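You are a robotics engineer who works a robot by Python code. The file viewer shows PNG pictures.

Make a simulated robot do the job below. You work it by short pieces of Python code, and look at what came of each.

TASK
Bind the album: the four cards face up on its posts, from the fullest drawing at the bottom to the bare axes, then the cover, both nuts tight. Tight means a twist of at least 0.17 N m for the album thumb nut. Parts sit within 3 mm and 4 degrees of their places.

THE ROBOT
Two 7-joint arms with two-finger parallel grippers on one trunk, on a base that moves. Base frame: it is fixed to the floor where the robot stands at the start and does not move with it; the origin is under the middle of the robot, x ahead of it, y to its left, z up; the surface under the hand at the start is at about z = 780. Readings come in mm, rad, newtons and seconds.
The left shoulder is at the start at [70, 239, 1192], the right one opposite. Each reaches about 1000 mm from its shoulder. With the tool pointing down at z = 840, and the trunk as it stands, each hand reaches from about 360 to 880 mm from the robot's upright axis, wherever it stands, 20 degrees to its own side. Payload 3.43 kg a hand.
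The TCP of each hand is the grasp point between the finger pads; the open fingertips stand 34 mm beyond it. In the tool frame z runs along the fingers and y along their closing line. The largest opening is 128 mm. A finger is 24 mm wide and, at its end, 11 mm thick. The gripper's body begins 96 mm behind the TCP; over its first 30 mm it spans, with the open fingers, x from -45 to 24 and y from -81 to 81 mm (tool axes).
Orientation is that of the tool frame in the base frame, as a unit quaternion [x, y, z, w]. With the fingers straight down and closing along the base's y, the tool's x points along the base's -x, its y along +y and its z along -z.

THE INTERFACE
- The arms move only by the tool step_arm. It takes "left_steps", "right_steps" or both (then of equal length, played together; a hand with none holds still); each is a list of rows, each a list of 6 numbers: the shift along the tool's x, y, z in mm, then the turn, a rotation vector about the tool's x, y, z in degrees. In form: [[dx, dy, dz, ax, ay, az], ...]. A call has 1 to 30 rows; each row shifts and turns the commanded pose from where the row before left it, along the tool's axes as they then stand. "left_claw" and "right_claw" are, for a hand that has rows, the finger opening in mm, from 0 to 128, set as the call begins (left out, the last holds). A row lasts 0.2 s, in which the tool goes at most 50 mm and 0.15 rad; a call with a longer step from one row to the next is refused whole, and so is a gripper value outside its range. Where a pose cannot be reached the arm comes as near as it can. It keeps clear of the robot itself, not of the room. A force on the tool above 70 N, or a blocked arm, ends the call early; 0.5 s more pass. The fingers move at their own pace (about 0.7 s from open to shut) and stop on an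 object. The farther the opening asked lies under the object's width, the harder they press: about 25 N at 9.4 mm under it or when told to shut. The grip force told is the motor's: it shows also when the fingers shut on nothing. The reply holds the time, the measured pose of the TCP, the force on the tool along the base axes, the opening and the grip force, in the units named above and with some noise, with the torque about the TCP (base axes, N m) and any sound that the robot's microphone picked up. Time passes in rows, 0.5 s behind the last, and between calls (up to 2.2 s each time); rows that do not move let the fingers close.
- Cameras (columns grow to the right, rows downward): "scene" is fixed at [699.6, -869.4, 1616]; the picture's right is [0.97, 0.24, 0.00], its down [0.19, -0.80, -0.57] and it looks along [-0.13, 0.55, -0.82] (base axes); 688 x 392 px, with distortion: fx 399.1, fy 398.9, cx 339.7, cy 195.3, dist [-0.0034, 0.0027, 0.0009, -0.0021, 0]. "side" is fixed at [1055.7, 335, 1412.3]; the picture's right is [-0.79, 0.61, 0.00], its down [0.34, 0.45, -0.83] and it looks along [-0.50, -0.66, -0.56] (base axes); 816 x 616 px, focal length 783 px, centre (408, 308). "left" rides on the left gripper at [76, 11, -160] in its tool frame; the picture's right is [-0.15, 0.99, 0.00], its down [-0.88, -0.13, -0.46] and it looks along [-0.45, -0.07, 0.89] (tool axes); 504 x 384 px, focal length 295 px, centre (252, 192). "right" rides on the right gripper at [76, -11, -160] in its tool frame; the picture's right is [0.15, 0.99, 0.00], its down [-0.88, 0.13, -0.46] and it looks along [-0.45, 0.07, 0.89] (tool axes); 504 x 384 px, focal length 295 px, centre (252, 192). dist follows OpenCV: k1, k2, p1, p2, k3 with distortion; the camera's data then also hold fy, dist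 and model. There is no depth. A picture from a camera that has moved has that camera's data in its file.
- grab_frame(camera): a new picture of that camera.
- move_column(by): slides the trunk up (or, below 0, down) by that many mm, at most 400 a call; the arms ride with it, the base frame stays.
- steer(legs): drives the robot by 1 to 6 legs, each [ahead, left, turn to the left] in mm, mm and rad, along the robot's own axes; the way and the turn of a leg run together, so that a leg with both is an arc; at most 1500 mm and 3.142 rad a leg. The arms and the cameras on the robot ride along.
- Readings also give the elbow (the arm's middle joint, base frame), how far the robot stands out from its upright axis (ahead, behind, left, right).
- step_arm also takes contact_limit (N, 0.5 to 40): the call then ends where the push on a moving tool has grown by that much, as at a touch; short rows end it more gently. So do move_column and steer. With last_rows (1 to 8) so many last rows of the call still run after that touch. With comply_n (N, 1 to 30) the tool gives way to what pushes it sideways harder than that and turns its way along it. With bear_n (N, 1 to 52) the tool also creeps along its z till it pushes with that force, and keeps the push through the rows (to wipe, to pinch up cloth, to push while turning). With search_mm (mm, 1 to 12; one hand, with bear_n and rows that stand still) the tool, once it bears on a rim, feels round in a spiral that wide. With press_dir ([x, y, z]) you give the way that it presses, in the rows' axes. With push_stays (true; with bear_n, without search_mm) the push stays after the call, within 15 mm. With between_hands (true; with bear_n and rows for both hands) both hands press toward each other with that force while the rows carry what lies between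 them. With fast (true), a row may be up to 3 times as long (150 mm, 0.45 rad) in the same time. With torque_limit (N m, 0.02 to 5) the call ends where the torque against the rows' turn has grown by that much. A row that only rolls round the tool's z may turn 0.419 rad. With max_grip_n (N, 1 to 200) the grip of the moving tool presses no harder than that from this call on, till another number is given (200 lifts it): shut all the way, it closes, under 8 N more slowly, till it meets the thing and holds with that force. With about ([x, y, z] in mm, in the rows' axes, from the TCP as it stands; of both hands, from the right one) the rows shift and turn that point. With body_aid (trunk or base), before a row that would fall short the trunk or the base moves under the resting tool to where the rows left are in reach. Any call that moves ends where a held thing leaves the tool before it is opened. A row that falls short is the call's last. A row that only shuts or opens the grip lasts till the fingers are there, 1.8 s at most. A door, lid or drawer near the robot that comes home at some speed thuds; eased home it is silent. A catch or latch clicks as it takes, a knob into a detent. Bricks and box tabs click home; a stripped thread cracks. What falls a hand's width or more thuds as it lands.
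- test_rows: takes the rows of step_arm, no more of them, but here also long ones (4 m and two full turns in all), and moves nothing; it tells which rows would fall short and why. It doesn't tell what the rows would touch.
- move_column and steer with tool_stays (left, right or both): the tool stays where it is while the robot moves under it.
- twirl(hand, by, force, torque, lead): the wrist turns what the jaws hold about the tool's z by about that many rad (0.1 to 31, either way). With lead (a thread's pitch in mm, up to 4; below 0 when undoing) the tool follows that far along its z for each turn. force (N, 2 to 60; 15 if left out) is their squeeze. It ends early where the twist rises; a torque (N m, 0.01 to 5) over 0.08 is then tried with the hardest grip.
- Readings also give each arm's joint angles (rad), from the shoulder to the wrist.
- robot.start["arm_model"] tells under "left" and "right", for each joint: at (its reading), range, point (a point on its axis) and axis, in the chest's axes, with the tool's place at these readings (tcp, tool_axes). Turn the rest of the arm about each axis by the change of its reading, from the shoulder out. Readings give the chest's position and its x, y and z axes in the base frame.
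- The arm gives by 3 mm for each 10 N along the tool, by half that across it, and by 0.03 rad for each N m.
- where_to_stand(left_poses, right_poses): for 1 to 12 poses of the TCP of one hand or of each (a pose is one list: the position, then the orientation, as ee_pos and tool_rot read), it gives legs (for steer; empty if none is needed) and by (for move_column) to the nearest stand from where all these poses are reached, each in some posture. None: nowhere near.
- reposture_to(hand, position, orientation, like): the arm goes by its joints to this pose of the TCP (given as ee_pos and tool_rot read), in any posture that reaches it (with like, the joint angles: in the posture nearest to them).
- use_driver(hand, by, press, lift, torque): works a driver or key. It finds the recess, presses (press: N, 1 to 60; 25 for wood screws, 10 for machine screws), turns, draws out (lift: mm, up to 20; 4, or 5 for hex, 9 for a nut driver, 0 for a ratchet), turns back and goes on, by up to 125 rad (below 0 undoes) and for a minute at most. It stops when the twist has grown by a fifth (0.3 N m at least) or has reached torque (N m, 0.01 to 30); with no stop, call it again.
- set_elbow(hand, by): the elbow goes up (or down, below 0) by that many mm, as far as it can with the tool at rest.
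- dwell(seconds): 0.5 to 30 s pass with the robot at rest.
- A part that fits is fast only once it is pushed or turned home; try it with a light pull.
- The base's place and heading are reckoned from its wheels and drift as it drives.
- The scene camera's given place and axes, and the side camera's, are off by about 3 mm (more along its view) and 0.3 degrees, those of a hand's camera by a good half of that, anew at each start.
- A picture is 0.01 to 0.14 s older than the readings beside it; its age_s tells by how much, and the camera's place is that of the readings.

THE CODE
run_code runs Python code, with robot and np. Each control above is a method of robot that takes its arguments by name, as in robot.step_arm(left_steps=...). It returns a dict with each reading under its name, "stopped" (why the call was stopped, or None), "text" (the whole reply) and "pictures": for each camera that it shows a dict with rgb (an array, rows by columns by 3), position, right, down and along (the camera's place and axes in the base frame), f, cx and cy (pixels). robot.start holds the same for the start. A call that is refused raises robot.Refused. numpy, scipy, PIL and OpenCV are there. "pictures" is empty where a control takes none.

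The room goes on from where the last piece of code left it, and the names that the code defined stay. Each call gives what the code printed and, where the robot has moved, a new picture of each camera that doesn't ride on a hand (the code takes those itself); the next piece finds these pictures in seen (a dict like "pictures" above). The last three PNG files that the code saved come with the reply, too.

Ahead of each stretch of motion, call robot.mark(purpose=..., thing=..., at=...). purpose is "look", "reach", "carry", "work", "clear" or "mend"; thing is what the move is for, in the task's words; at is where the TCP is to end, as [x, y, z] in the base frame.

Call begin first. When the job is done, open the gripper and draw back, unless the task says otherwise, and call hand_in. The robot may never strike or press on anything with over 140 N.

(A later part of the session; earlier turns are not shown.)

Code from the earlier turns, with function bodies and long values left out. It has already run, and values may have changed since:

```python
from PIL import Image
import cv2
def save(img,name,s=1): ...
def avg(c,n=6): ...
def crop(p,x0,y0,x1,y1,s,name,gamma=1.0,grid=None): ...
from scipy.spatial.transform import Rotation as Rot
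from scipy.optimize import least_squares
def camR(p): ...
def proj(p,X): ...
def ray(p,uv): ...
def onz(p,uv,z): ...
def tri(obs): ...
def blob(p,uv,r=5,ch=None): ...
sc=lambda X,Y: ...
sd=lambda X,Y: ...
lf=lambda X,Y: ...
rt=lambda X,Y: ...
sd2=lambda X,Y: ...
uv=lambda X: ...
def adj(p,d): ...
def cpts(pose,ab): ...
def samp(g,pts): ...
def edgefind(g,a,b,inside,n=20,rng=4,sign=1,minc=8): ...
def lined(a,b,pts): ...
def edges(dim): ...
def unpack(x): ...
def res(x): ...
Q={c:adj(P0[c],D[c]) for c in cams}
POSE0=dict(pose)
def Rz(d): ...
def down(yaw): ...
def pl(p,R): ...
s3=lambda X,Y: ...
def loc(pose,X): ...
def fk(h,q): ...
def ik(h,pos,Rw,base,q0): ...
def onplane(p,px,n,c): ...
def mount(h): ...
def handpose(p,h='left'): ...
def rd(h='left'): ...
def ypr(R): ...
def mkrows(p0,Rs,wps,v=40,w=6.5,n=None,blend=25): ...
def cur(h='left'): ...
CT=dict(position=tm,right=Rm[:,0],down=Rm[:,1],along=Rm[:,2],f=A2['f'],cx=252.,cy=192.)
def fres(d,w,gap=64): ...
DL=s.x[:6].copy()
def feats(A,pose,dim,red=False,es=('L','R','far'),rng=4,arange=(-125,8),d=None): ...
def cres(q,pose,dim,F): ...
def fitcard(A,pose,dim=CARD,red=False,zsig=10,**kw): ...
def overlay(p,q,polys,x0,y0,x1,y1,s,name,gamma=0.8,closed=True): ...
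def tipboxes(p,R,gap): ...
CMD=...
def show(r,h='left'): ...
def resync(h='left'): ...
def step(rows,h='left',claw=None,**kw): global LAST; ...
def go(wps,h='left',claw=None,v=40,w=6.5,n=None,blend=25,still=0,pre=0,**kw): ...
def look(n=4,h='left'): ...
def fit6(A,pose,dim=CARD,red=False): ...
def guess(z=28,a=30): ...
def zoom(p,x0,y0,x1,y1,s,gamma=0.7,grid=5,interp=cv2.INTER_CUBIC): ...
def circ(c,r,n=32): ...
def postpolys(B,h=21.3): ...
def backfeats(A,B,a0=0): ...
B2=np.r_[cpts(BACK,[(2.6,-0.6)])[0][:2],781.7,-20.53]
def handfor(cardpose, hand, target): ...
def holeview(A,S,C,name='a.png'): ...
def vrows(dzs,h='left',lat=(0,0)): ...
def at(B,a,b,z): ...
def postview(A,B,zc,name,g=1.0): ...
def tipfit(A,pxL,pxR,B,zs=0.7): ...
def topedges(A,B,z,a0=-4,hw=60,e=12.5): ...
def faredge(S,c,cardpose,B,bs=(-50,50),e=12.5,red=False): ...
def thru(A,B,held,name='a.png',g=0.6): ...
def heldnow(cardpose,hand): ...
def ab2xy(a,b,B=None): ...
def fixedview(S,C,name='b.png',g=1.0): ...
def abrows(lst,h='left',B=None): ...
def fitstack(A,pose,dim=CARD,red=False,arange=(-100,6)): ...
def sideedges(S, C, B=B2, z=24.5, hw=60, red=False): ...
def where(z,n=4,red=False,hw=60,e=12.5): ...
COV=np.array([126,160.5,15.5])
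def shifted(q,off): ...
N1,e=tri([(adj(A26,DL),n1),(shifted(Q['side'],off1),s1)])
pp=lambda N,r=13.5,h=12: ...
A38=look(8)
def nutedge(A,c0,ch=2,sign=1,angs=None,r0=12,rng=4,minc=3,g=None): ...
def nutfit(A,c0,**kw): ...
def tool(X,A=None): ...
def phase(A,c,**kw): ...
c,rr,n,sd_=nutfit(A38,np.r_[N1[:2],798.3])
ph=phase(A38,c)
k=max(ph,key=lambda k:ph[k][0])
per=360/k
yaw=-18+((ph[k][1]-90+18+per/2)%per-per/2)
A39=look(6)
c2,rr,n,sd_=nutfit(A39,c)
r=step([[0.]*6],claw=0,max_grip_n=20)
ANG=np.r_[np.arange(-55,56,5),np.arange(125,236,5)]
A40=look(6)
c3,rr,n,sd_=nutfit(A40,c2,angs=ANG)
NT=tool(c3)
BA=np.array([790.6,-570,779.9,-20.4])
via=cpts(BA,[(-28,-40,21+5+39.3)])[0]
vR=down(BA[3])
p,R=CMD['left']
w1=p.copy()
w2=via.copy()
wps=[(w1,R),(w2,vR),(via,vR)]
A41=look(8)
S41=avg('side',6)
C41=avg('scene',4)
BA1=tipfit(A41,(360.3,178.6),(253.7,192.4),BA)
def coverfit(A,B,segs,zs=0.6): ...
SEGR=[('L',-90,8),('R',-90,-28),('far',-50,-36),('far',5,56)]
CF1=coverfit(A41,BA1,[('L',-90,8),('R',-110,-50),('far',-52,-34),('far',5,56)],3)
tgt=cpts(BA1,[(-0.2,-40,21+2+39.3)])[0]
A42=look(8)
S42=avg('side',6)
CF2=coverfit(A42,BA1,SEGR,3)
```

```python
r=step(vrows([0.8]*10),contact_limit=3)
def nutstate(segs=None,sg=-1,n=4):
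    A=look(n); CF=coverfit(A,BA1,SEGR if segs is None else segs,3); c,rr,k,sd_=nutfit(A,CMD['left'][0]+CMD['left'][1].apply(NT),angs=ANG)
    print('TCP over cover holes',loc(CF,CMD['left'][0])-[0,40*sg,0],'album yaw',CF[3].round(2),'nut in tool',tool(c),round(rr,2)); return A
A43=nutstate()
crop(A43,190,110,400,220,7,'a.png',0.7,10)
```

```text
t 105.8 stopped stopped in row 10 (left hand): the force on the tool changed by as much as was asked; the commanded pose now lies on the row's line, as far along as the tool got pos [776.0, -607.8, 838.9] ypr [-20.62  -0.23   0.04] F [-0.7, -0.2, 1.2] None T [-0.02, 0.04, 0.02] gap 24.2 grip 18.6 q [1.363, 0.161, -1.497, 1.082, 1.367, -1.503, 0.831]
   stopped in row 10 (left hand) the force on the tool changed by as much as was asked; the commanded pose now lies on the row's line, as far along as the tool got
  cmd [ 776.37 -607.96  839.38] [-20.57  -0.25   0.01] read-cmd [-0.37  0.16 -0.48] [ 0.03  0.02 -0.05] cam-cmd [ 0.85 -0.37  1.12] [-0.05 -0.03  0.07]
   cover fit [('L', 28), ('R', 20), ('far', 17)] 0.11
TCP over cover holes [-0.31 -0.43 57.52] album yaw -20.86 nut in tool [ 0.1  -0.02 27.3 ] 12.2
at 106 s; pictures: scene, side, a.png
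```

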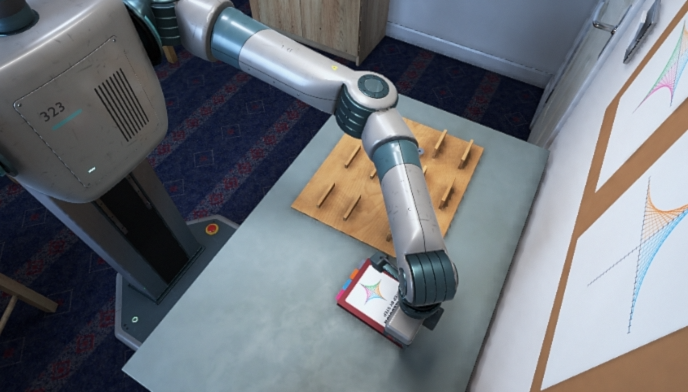

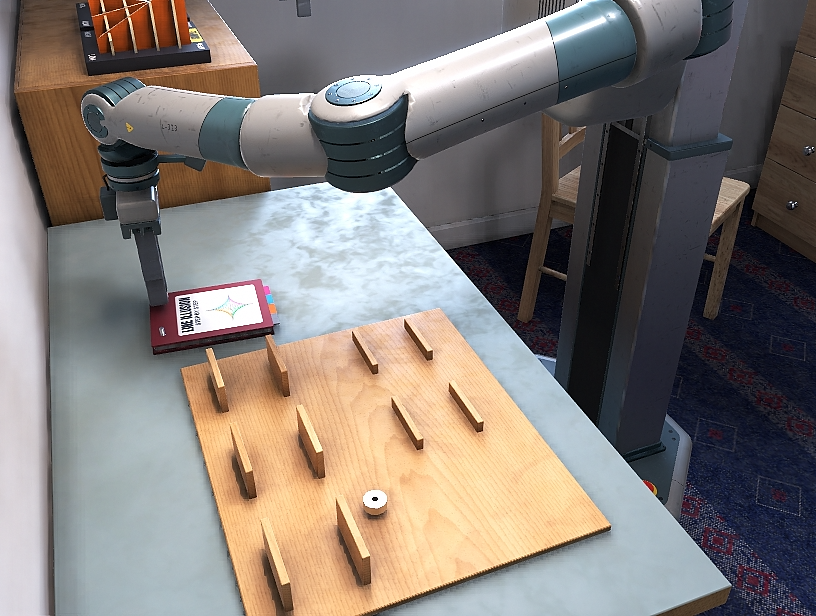

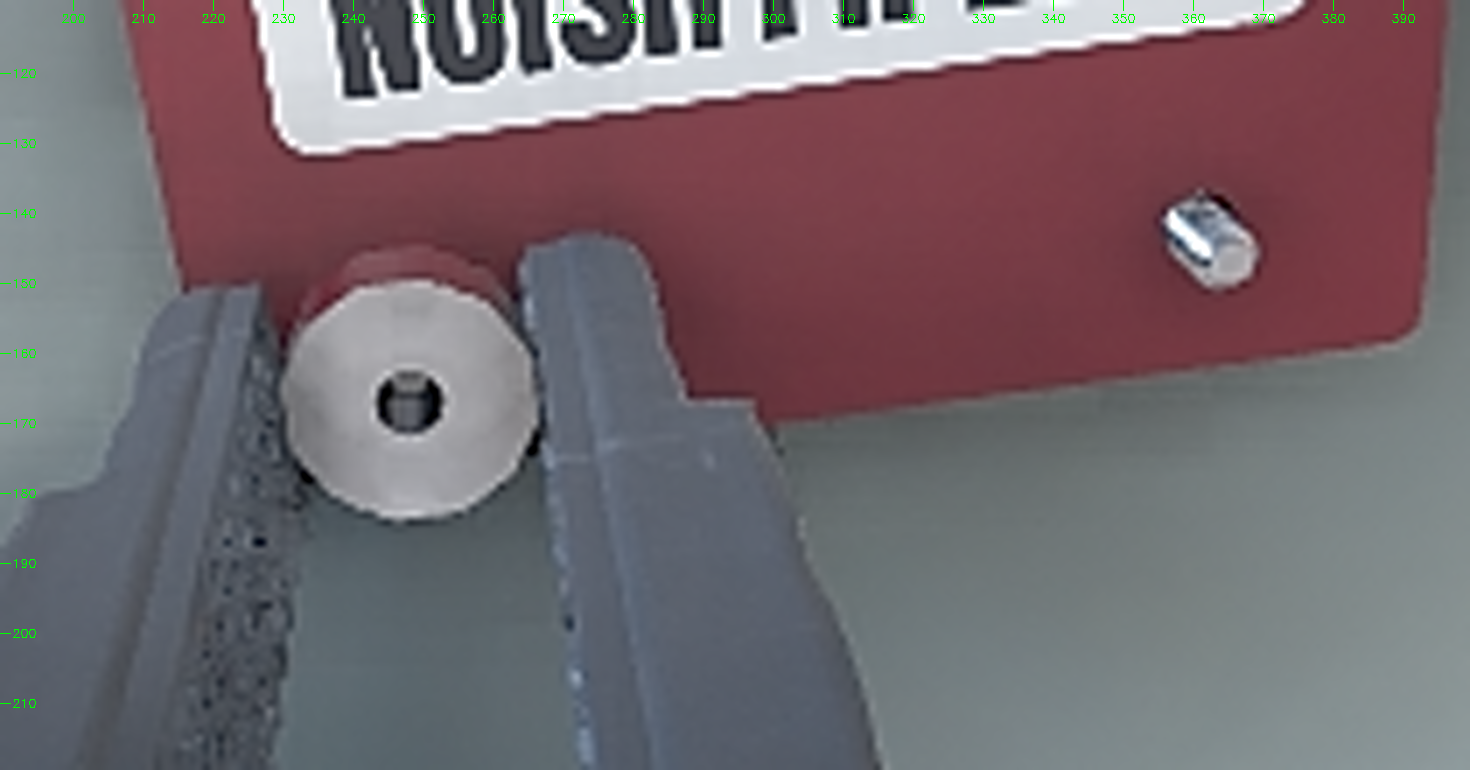

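```python
robot.mark(purpose='work',thing='first album thumb nut',at=(CMD['left'][0]-[0,0,8]).tolist())
rows=[[0,0,0,0,0,a] for a in [8,16,22,22,22,22,22,22,16,8]]
print(robot.test_rows(left_steps=rows)['text'])
r=step(rows,bear_n=3,torque_limit=0.15); print(r['text'])
A44=look(4)
crop(A44,0,0,504,300,2.5,'a.png',0.7,20)
```

```text
every row is in reach
t 108.8 stopped None pos [775.3, -608.1, 839.6] ypr [159.49   0.13   0.09] F [-2.1, 0.2, 1.5] None T [-0.04, 0.04, 0.04] gap 24.2 grip 17.9 q [1.382, 0.162, -1.541, 1.082, 1.403, -1.478, -2.307]
  cmd [ 775.73 -607.74  839.42] [159.41   0.14   0.07] read-cmd [-0.43 -0.36  0.18] [-0.02  0.02  0.08] cam-cmd [ 1.    0.83 -0.43] [ 0.03 -0.03 -0.12]
t: 108.8
left_ee_pos: [775.3, -608.1, 839.6]
left_tool_rot: [0.984, -0.178, 0.001, 0.001]
left_contact_force: [-2.1, 0.2, 1.5]
left_wrist_torque: [-0.04, 0.04, 0.04]
left_finger_gap: 24.2
left_gripper_force: 17.9
left_joint angles: [1.382, 0.162, -1.541, 1.082, 1.403, -1.478, -2.307]
left_elbow: [619.3, -304.9, 1110.5]
right_ee_pos: [295.3, -1010.7, 1088.2]
right_tool_rot: [0.134, 0.991, 0.001, -0.001]
right_contact_force: [0.8, 0.1, -0.4]
right_wrist_torque: [-0.01, -0.01, 0.03]
right_finger_gap: 127.7
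right_gripper_force: 0.0
right_joint angles: [0.703, 1.552, -0.255, 2.224, -1.299, 1.93, -2.429]
right_elbow: [-3.6, -1112.7, 1198.6]
left joints allow a turn about the tool's z of: [0.698, -5.411]
trunk travel left (down, up): [-671.0, 269.0]
robot x, y, heading: [72.0, -441.1, -0.268]
stands out: [821.0, 299.0, 349.0, 744.0]
chest position: [75.4, -444.8, 1190.7]
chest axes: [[0.9643, -0.2648, -0.0031], [0.2648, 0.9643, 0.0019], [0.0025, -0.0027, 1.0]]
at 109 s; pictures: scene, side, a.png
```

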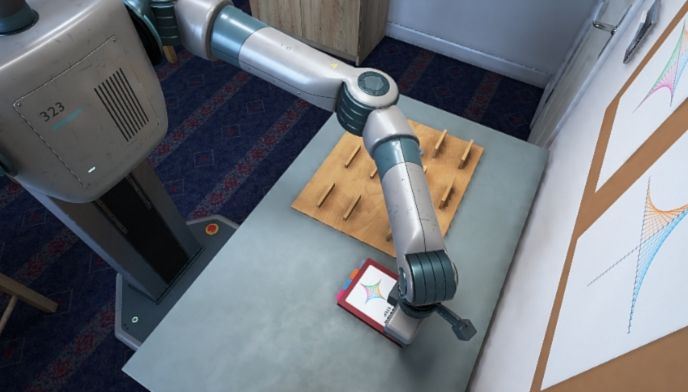

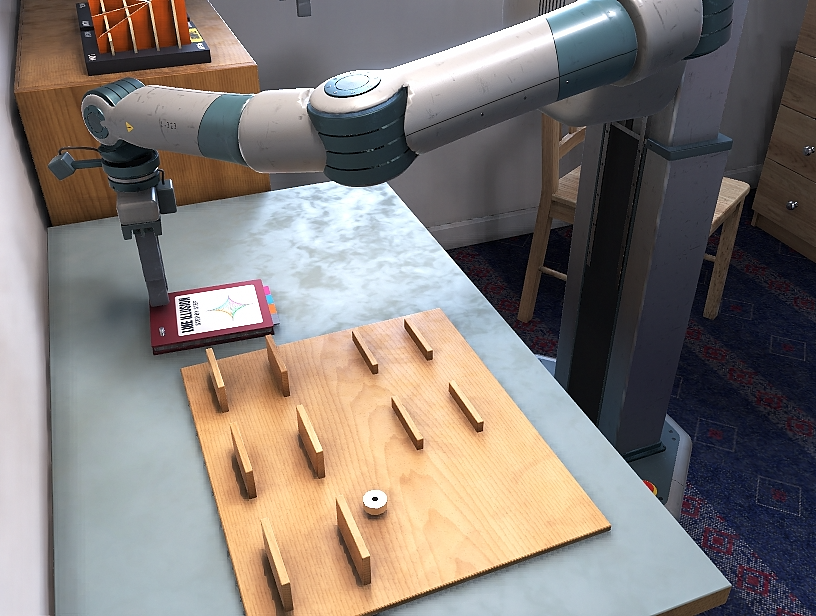

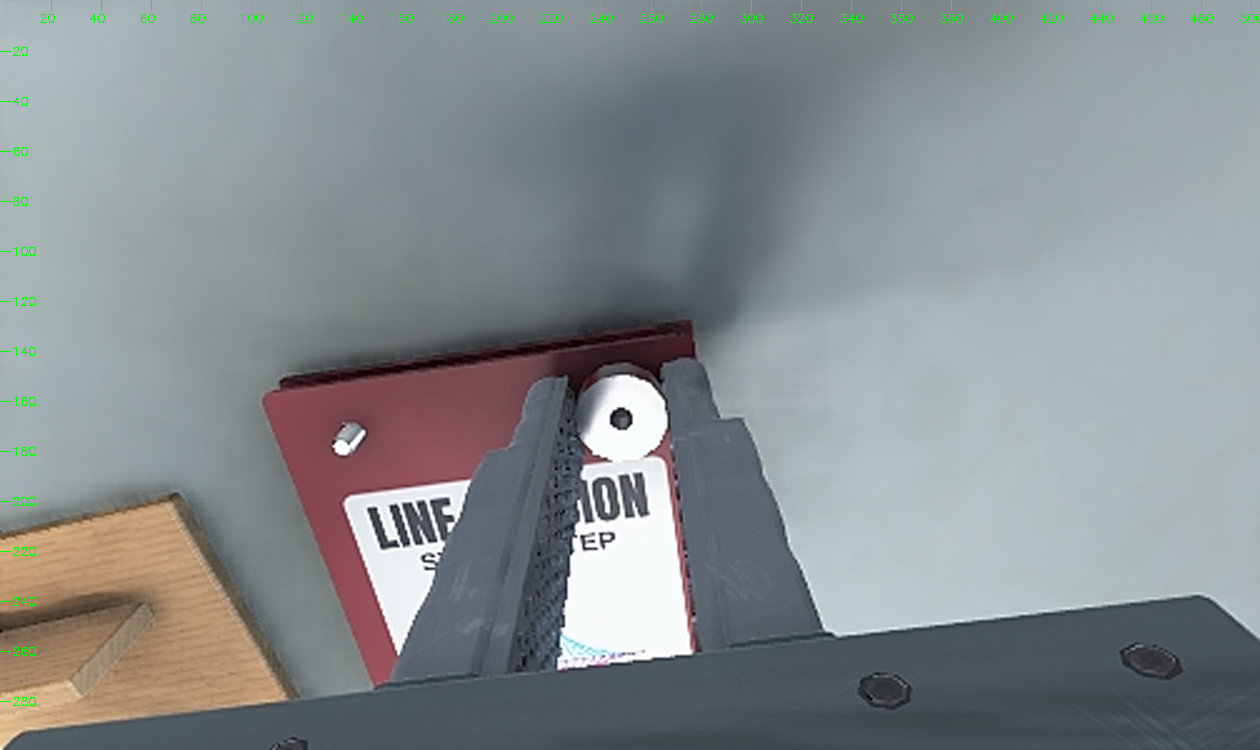

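```python
def fmask(gap):
    M=np.ones((384,504),np.uint8); q=adj(CT,DL)
    for s in(1,-1):
        for z0,z1,t in[(38,-5,13),(3,-95,19)]:
            X=np.array([(x,s*y,z) for x in(-15,15) for y in(gap/2-2,gap/2+t+1) for z in(z0,z1)],float)
            cv2.fillConvexPoly(M,cv2.convexHull(np.round(proj(q,X)).astype(np.int32)),0)
    cv2.fillPoly(M,[np.array([(0,283),(504,225),(504,384),(0,384)],np.int32)],0)
    return cv2.erode(M,np.ones((7,7),np.uint8))
def coverfit2(A,B,gap,nuts=(-1,),zs=3):
    q=adj(A,DL); im=A['rgb']; g=im[:,:,0]+im[:,:,2]-2*im[:,:,1]; pose=at(B,0,0,11); z0=pose[2]; M=fmask(gap)
    for sg in nuts:
        X=np.vstack([circ(cpts(B,[(0,40*sg,z)])[0],16) for z in(11,31)]); cv2.fillConvexPoly(M,cv2.convexHull(np.round(proj(q,X)).astype(np.int32)),0)
    for rng in(5,3,2):
        F=[]; ins=proj(q,cpts(pose,[(-60,0)]))[0]
        for e,ab in {'L':[(-135,63),(9,63)],'R':[(-135,-63),(9,-63)],'far':[(15.5,-57),(15.5,57)]}.items():
            a,b=proj(q,cpts(pose,ab)); pts=edgefind(g,a,b,ins,n=45,rng=rng,minc=3)
            if len(pts): pts=pts[M[np.clip(np.round(pts[:,1]).astype(int),0,383),np.clip(np.round(pts[:,0]).astype(int),0,503)]>0]
            if len(pts): F.append((e,pts))
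        s=least_squares(lambda y:np.r_[cres(q,y,COV,(F,[])),(y[2]-z0)/zs,(y[:2]-B[:2])/10],pose,loss='soft_l1',f_scale=0.7); pose=s.x
    print('   cover fit',[(e,len(p)) for e,p in F],s.fun.std().round(2))
    return pose-[0,0,11,0]
def albumside(S=None):
    # album pose from the side camera: label and cover edges at known height
    S=avg('side',4) if S is None else S; off=(B2-POSE0['back'])[:3]; q=shifted(Q['side'],off); im=S['rgb']; g=im[:,:,0]-im[:,:,1]
    pose=at(ALB,0,0,11)
    for rng in(5,2.5):
        F=[]; ins=proj(q,cpts(pose,[(-60,0)]))[0]
        for e,ab in {'R':[(-135,-63),(-50,-63)],'far':[(15.5,-15),(15.5,57)]}.items():
            a,b=proj(q,cpts(pose,ab)); F.append((e,edgefind(g,a,b,ins,n=30,rng=rng,minc=3)))
        s=least_squares(lambda y:cres(q,np.r_[y[:2],pose[2],y[2]],COV,(F,[])),pose[[0,1,3]],loss='soft_l1',f_scale=0.5); pose[[0,1,3]]=s.x
    return pose-[0,0,11,0]
ALB=B2.copy(); ALB0=albumside(S41); print(ALB0,albumside())
r=robot.twirl(hand='left',by=6.28,force=12,torque=0.07,lead=1.0); LAST=r; show(r); resync()
A45=look(6); CF=coverfit2(A45,BA1+[0,0,2,0],r['left_finger_gap']); print(CF,loc(CF,CMD['left'][0]),albumside())
crop(A45,0,0,504,300,2.5,'a.png',0.7,20)
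```

```text
[ 792.88 -569.58  781.7   -20.65] [ 793.66 -569.87  781.7   -20.73]
t 126.6 stopped None pos [774.2, -607.3, 837.7] ypr [159.72  -0.45   0.08] F [0.3, 0.3, 0.6] [0.03, 0.28, -0.15] T [0.0, -0.03, 0.01] gap 38.3 grip 0.1 q [1.246, 0.136, -1.251, 1.077, 1.161, -1.648, -2.353]
   fingers rolled 6.283
   strokes 3
   cover fit [('L', 24), ('far', 38)] 0.23
[ 789.96 -569.97  781.79  -21.6 ] [ -0.55 -40.96  56.  ] [ 793.65 -570.87  781.7   -21.93]
at 127 s; pictures: scene, side, a.png
```

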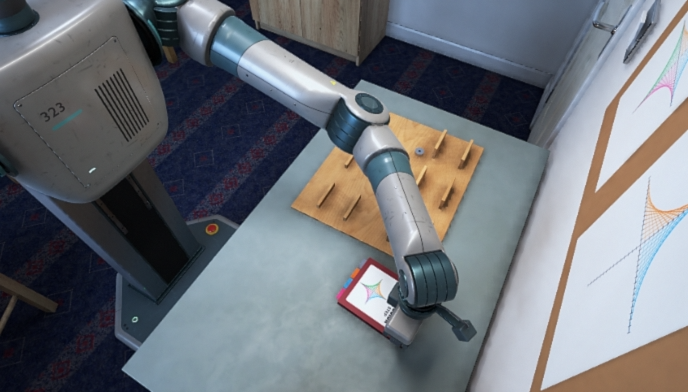

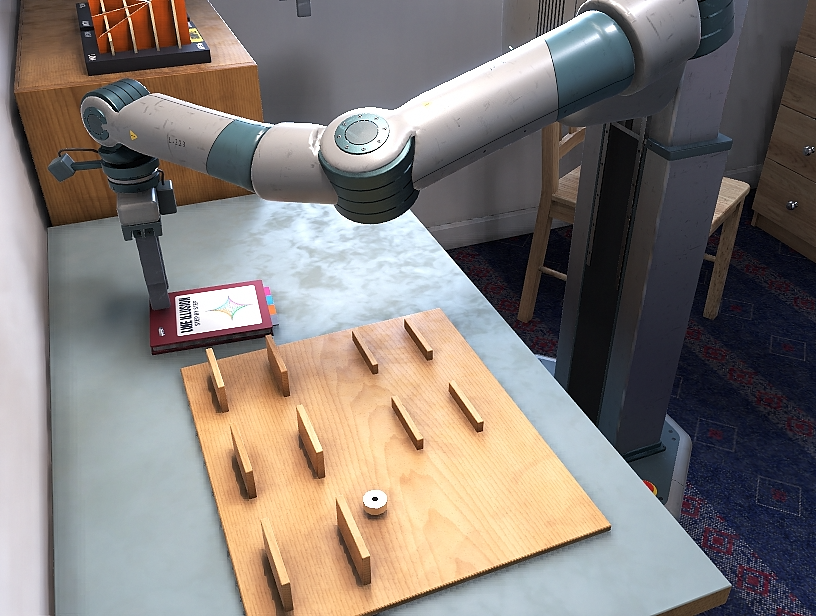

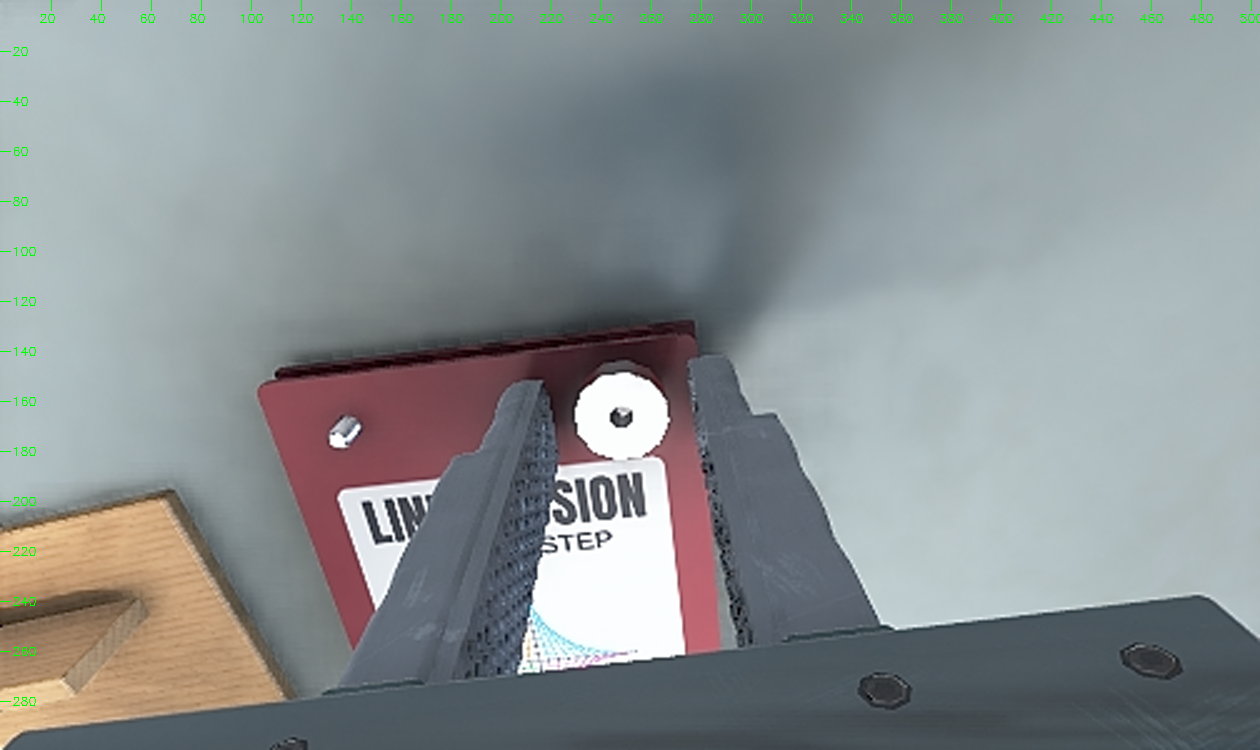

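```python
A45=look(10)
Image.fromarray(np.hstack([zoom(A,226,138,270,190,11,0.8) for A in (A43,A44,A45)])).save('a.png')
for A,gap in ((A43,24),(A44,24),(A45,38)):
    p,R=A['hand']; CF=coverfit2(A,BA1+[0,0,2,-0.5],gap); c,rr,k,sd_=nutfit(A,p+R.apply(NT),angs=ANG); print(loc(CF,p),CF[3],tool(c,A),rr)
S45=avg('side',8); C45=avg('scene',6)
Image.fromarray(np.hstack([zoom(S42,135,270,185,320,12,0.6),zoom(S45,135,270,185,320,12,0.6)])).save('b.png')
print(LAST['text'])
```

```text
cover fit [('L', 24), ('R', 24), ('far', 21)] 0.06
[ -0.3  -40.42  57.51] -20.8609596584933 [ 0.1  -0.02 27.3 ] 12.20152641526983
   cover fit [('L', 29), ('far', 38)] 0.22
[  0.   -41.11  57.59] -20.564494026224953 [-0.03  0.03 27.3 ] 12.2698004712528
   cover fit [('L', 24), ('far', 37)] 0.23
[ -0.51 -40.97  56.  ] -21.62602257311699 [ 0.51  0.02 27.3 ] 12.397916786469303
t: 126.6
left_ee_pos: [774.2, -607.3, 837.7]
left_tool_rot: [0.984, -0.176, -0.004, 0.0]
left_contact_force: [0.3, 0.3, 0.6]
left_mean force: [0.03, 0.28, -0.15]
left_wrist_torque: [0.0, -0.03, 0.01]
left_finger_gap: 38.3
left_gripper_force: 0.1
left_joint angles: [1.246, 0.136, -1.251, 1.077, 1.161, -1.648, -2.353]
left_elbow: [607.3, -310.1, 1062.6]
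right_ee_pos: [295.6, -1010.8, 1088.1]
right_tool_rot: [0.134, 0.991, 0.001, -0.001]
right_contact_force: [0.6, -0.4, -0.6]
right_mean force: [0.05, -0.4, -0.02]
right_wrist_torque: [-0.02, 0.02, 0.01]
right_finger_gap: 127.7
right_gripper_force: 0.0
right_joint angles: [0.705, 1.552, -0.253, 2.224, -1.297, 1.934, -2.429]
right_elbow: [-3.6, -1112.7, 1198.6]
trunk travel left (down, up): [-671.0, 269.0]
robot x, y, heading: [72.1, -441.2, -0.268]
stands out: [822.0, 299.0, 349.0, 744.0]
chest position: [76.0, -445.1, 1190.3]
chest axes: [[0.9643, -0.2649, -0.0036], [0.2649, 0.9643, 0.002], [0.003, -0.0029, 1.0]]
fingers rolled: 6.283
strokes: 3
at 127 s; pictures: a.png, b.png
```

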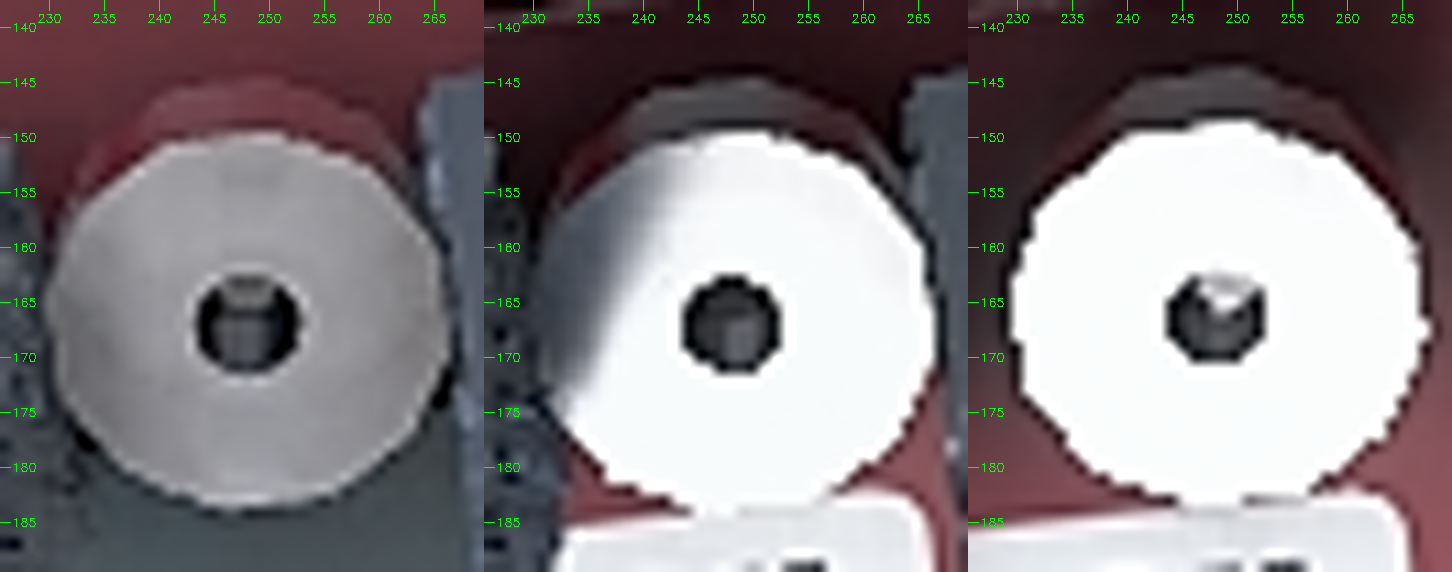

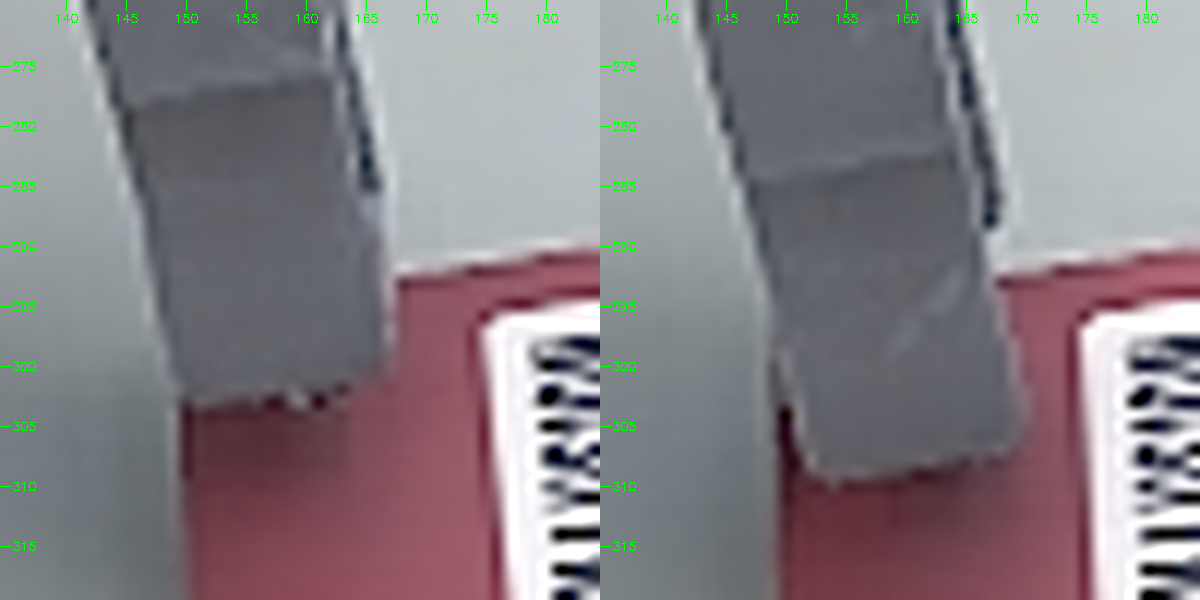

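```python
def prof(total,mx=23.5):
    n=2
    while True:
        w=np.array([min(1,(i+1)/2.,(n-i)/2.) for i in range(n)])
        if abs(total)/w.sum()<=mx: return w/w.sum()*total
        n+=1
def quiet(rows,**kw):
    global LAST
    claw=kw.pop('claw',None); a={'left_steps':rows}
    if claw is not None: a['left_claw']=claw
    r=robot.step_arm(**a,**kw); LAST=r; resync()
    print('t',r['t'],r['stopped'],r['left_ee_pos'],ypr(Rot.from_quat(r['left_tool_rot'])),'F',r['left_contact_force'],'T',r['left_wrist_torque'],'gap',r['left_finger_gap'],r['left_gripper_force'],'j7',r['left_joint angles'][6],'elbow z',r['left_elbow'][2],{k:r[k] for k in r if k not in robot.start and 'mean force' not in k and 'joints allow' not in k and 'stopped' not in k})
    return r
def back(deg=270,shift=(0,0,0),opened=False):
    w=prof(-deg); R=CMD['left'][1]; rows=[] if opened else [[0.]*6]
    for a in w:
        rows.append([float(t) for t in R.inv().apply(np.array(shift)/len(w))]+[0.,0.,float(a)]); R=R*Rot.from_euler('z',a,degrees=True)
    return quiet(rows,claw=35)
def fwd(deg=270,push=1.3,pitch=1.0,tl=0.12):
    quiet([[0.]*6],claw=0,max_grip_n=16)
    w=prof(deg); rows=[[0.,0.,float(pitch*a/360),0.,0.,float(a)] for a in w]; rows[0][2]+=push; rows[-1][2]-=push
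    return quiet(rows,torque_limit=tl)
p,R=CMD['left']; c,rr,k,sd_=nutfit(A45,p+R.apply(NT)); print(phase(A45,c)[12],(ypr(R)[0]+15)%30-15)
ALB=albumside()
back(270,opened=True)
A46=look(4); p,R=CMD['left']; c,rr,k,sd_=nutfit(A46,p+R.apply(NT)); CF=coverfit2(A46,CF,35); print(tool(c),rr,phase(A46,c)[12],(ypr(R)[0]+15)%30-15,loc(CF,p))
S46=avg('side',6)
crop(A46,0,0,504,300,2.5,'a.png',0.7,20); Image.fromarray(zoom(S46,130,270,195,320,14,0.6)).save('b.png')
```

```text
(np.float64(0.199), np.float64(10.4)) 9.750778665569698
t 129.7 None [773.9, -606.9, 837.9] [69.89 -0.07  0.09] F [-0.7, -0.4, -0.2] T [0.02, -0.02, 0.01] gap 35.2 0.1 j7 2.04 elbow z 974.5 {}
   cover fit [('R', 45), ('far', 19)] 0.22
[-0.19 -1.55 27.3 ] 12.278204369418894 (np.float64(0.162), np.float64(11.5)) 9.877179603346136 [ -1.4  -40.98  55.84]
at 130 s; pictures: scene, side, a.png, b.png
```

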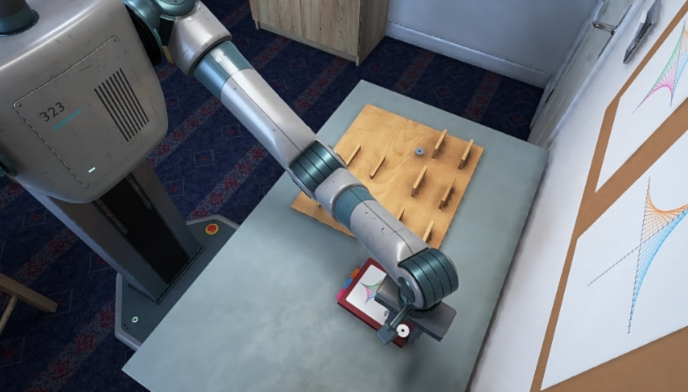

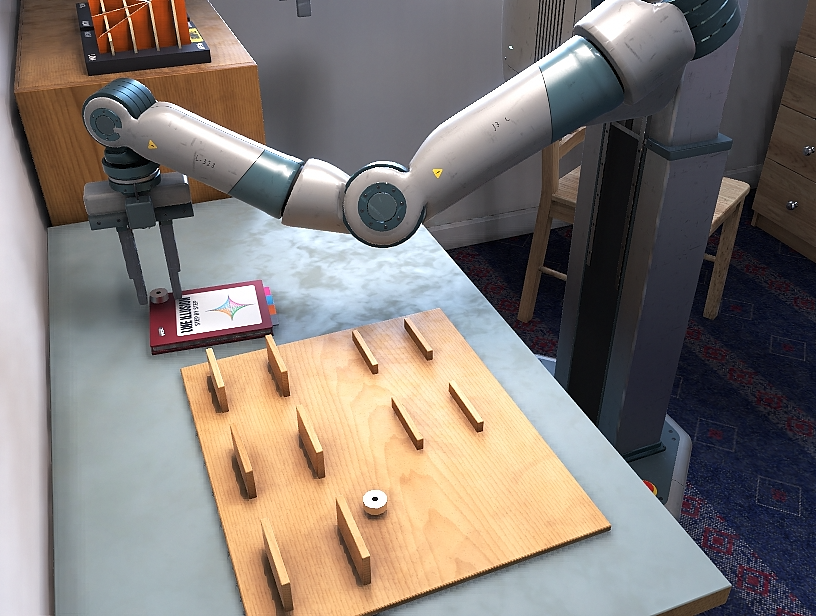

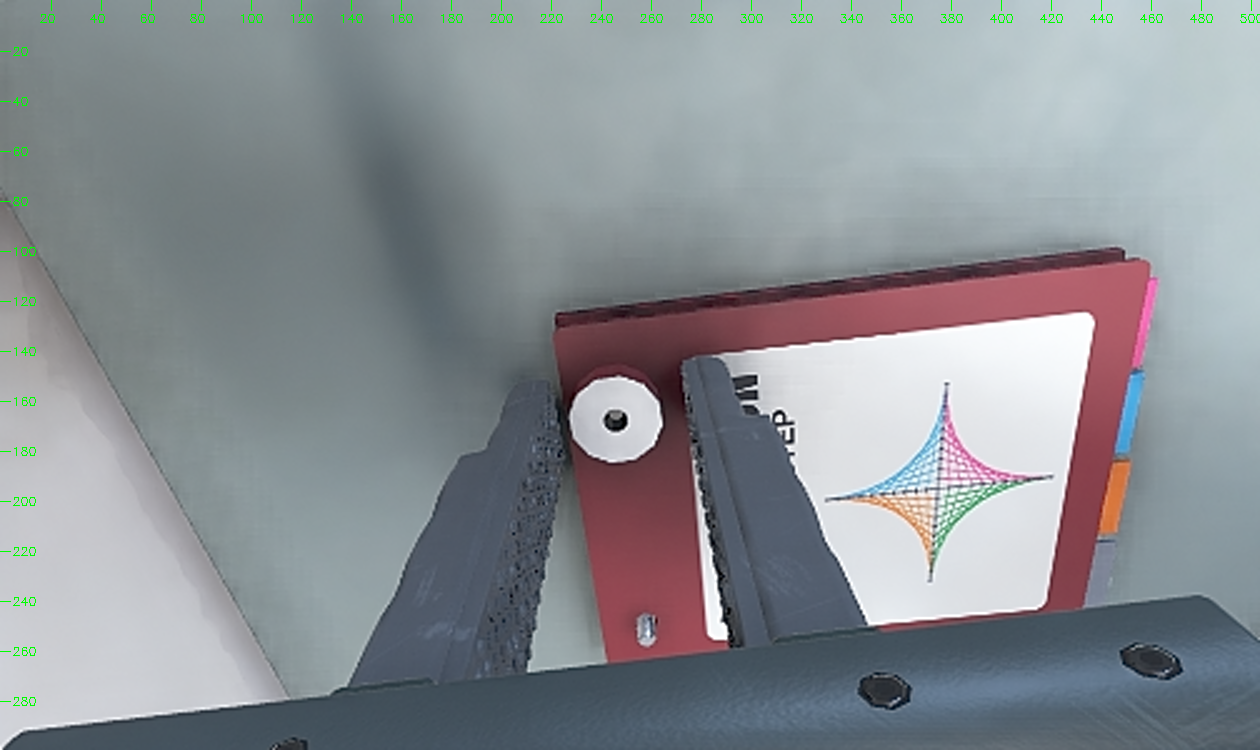

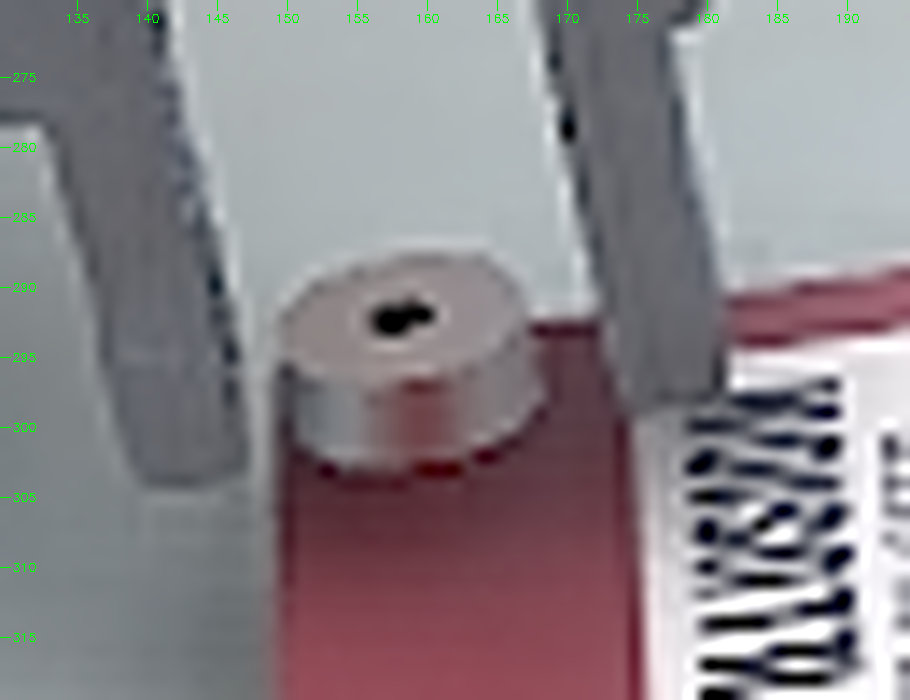

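```python
print(LAST['left_joint angles'],LAST['left_elbow'])
def fwdrows(deg=270,push=1.3,pitch=1.0,mx=23.5):
    w=prof(deg,mx); rows=[[0.,0.,float(pitch*a/360),0.,0.,float(a)] for a in w]; rows[0][2]+=push; rows[-1][2]-=push; return rows
t=robot.test_rows(left_steps=fwdrows())['text']; print(t)
if 'every row' in t:
    e=tool(c); quiet([[float(e[0]),float(e[1]),0,0,0,0],[0.]*6,[0.]*6],claw=0,max_grip_n=16)
    quiet(fwdrows(),torque_limit=0.12)
    print(LAST['left_joint angles'])
    A47=look(4); p,R=CMD['left']; c,rr,k,sd_=nutfit(A47,p+R.apply(NT),angs=ANG); CF=coverfit2(A47,CF,24); print(tool(c),rr,loc(CF,p),ALB,albumside())
```

```text
[0.967, -0.087, -0.525, 1.086, 0.415, -1.967, 2.04] [542.3, -377.7, 974.5]
every row is in reach
t 130.5 None [775.5, -607.5, 838.0] [69.64 -0.13  0.19] F [-0.2, 0.6, 0.2] T [-0.03, 0.04, 0.01] gap 24.5 14.4 j7 2.033 elbow z 974.6 {}
t 133.6 None [776.0, -608.3, 835.6] [159.72  -0.36  -0.05] F [-2.6, 1.1, 0.8] T [-0.01, 0.03, 0.04] gap 24.0 13.7 j7 -2.363 elbow z 1062.2 {}
[1.241, 0.133, -1.241, 1.068, 1.15, -1.649, -2.363]
   cover fit [('L', 30), ('far', 37)] 0.26
[-0.29 -0.13 27.3 ] 12.333398706967204 [ -0.06 -40.87  54.29] [ 793.71 -570.82  781.7   -21.9 ] [ 794.57 -570.74  781.7   -22.15]
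at 134 s; pictures: scene, side
```

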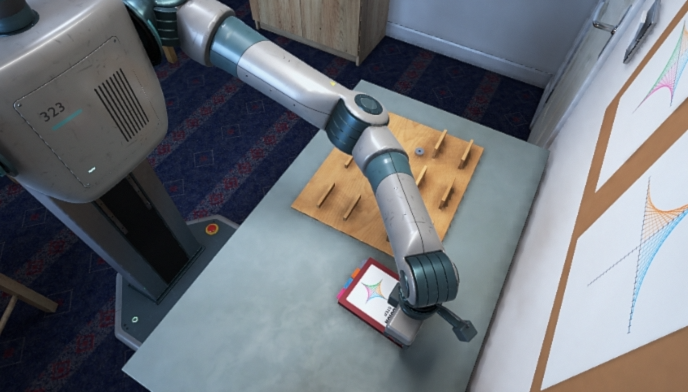

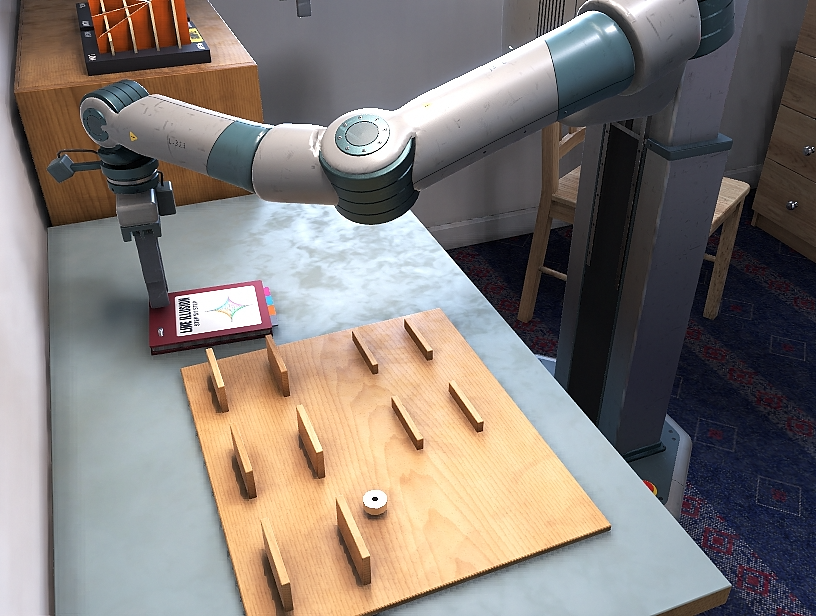

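```python
quiet([[0.]*6],claw=35)
r=robot.set_elbow(hand='left',by=53); LAST=r; resync(); show(r); print(r['left_elbow'])
back(270,opened=True)
def nutside(S,sg,B):
    off=(B2-POSE0['back'])[:3]; q=shifted(Q['side'],off); ax=cpts(B,[(-0.7,40*sg,0)])[0]
    best=None
    px=blob(S,proj(q,ax+[0,0,NH[0]])[0],4)
    zs=np.arange(15,40,0.05); d=np.linalg.norm(proj(q,ax+np.outer(zs,[0,0,1]))-px,axis=1); return px,zs[d.argmin()].round(2),d.min().round(2)
NH=[28]
def state(sg=-1,gap=35,nuts=(-1,)):
    global CF,ALB,A_,S_
    A_=look(4); S_=avg('side',6); p,R=CMD['left']; c,rr,k,sd_=nutfit(A_,p+R.apply(NT),angs=None if gap>30 else ANG); CF=coverfit2(A_,CF,gap,nuts); ALB=albumside(S_)
    dph=(phase(A_,c)[12][1]-ypr(R)[0]+15)%30-15 if gap>30 else 0
    print('nut in tool',tool(c),'phase err',round(dph,1),'TCP over album',loc(CF,p),'album',ALB,'nut top (side)',nutside(S_,sg,ALB)); return tool(c),dph,loc(CF,p)[2]
print('before',nutside(S46,-1,ALB))
e,dph,hz=state()
Image.fromarray(np.hstack([zoom(S46,130,275,185,320,12,0.6),zoom(S_,130,275,185,320,12,0.6)])).save('b.png')
```

```text
t 134.1 None [775.9, -608.8, 835.6] [159.61  -0.47  -0.03] F [-0.7, 0.0, -0.2] T [-0.02, 0.04, 0.01] gap 35.3 0.2 j7 -2.361 elbow z 1062.2 {}
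t 135.3 stopped None pos [776.0, -608.7, 835.5] ypr [159.72  -0.11   0.02] F [-1.2, 0.9, -0.1] None T [0.0, 0.01, -0.02] gap 35.3 grip 0.0 q [1.408, 0.155, -1.604, 1.066, 1.459, -1.443, -2.307]
[621.5, -309.9, 1121.9]
t 138.5 None [775.8, -608.2, 835.6] [69.64 -0.17  0.44] F [-0.5, 0.3, 0.4] T [0.04, 0.01, -0.01] gap 35.3 0.2 j7 2.384 elbow z 1085.8 {}
before (array([157.92, 292.12]), np.float64(27.9), np.float64(0.93))
   cover fit [('R', 45), ('far', 19)] 0.21
nut in tool [-0.93 -1.05 27.29] phase err 1.9 TCP over album [ -0.57 -41.28  53.9 ] album [ 794.93 -570.38  781.7   -21.87] nut top (side) (array([158.06, 293.4 ]), np.float64(26.25), np.float64(0.27))
at 139 s; pictures: scene, side, b.png
```

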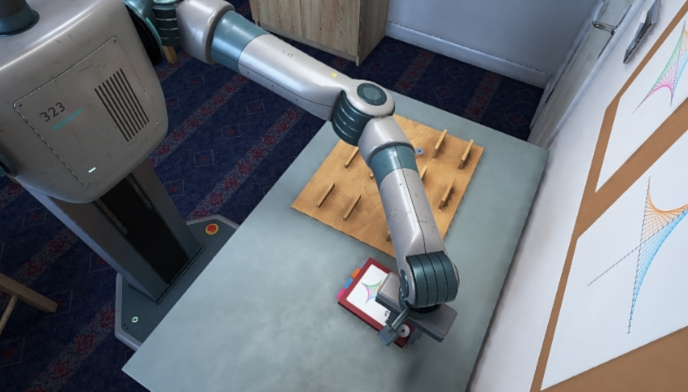

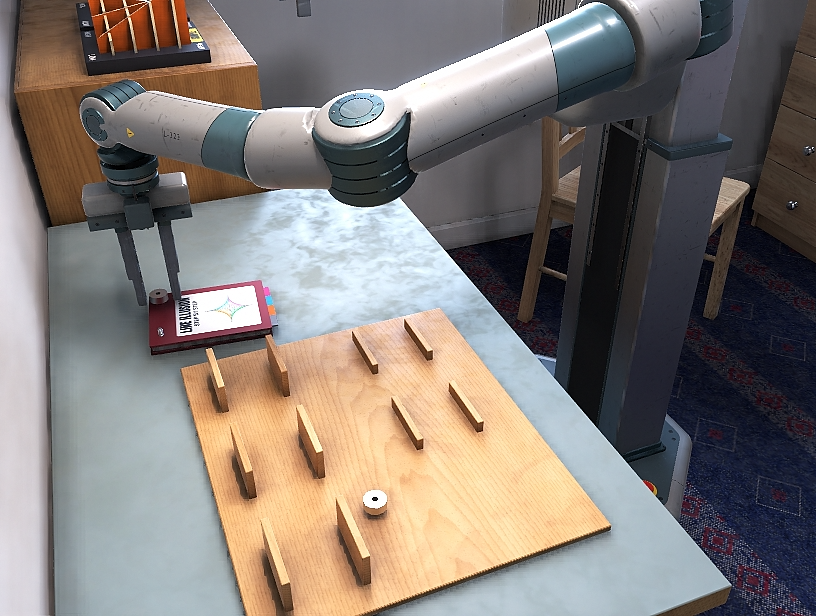

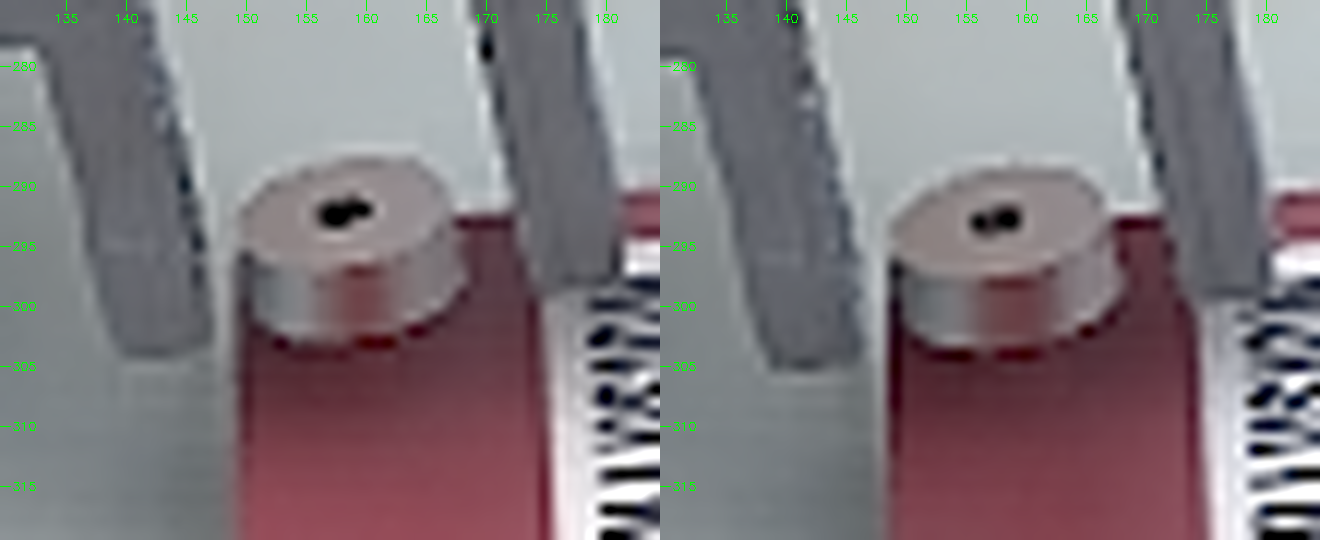

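```python
def stroke(e,dph,dz=0,pitch=1.0,sg=-1,nuts=(-1,)):
    quiet([[float(0.8*e[0]),float(0.8*e[1]),float(dz),0,0,float(-0.5*dph)],[0.]*6,[0.]*6],claw=0,max_grip_n=16)
    r=quiet(fwdrows(pitch=pitch),torque_limit=0.1)
    if r['stopped']: return None
    back(270)
    return state(sg,nuts=nuts)
Sp=S_; NH[0]=25.5
out=stroke(e,dph,dz=-0.3)
Image.fromarray(np.hstack([zoom(Sp,130,275,185,320,12,0.6),zoom(S_,130,275,185,320,12,0.6)])).save('b.png')
Image.fromarray(np.hstack([zoom(A,215,120,280,190,9,0.8) for A in (A46,A_)])).save('a.png')
```

```text
t 139.3 None [777.7, -607.8, 835.6] [70.72  0.15  0.39] F [-0.8, -0.2, -0.3] T [0.02, 0.0, 0.0] gap 24.1 14.2 j7 2.396 elbow z 1082.8 {}
t 142.6 None [778.4, -606.5, 835.5] [160.55  -0.25  -0.07] F [0.4, -0.9, -0.5] T [-0.04, -0.02, -0.02] gap 24.1 14.0 j7 -2.295 elbow z 1120.8 {}
t 146.2 None [776.3, -608.5, 835.5] [70.88 -0.01  0.41] F [0.3, 0.3, 0.4] T [-0.02, 0.02, 0.02] gap 35.6 0.1 j7 2.4 elbow z 1085.3 {}
   cover fit [('R', 45), ('far', 18)] 0.28
nut in tool [-1.59 -0.93 27.29] phase err 2.1 TCP over album [ -0.43 -42.11  53.99] album [ 795.75 -569.93  781.7   -21.69] nut top (side) (array([158.37, 296.79]), np.float64(21.05), np.float64(0.09))
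at 146 s; pictures: scene, side, b.png, a.png
```

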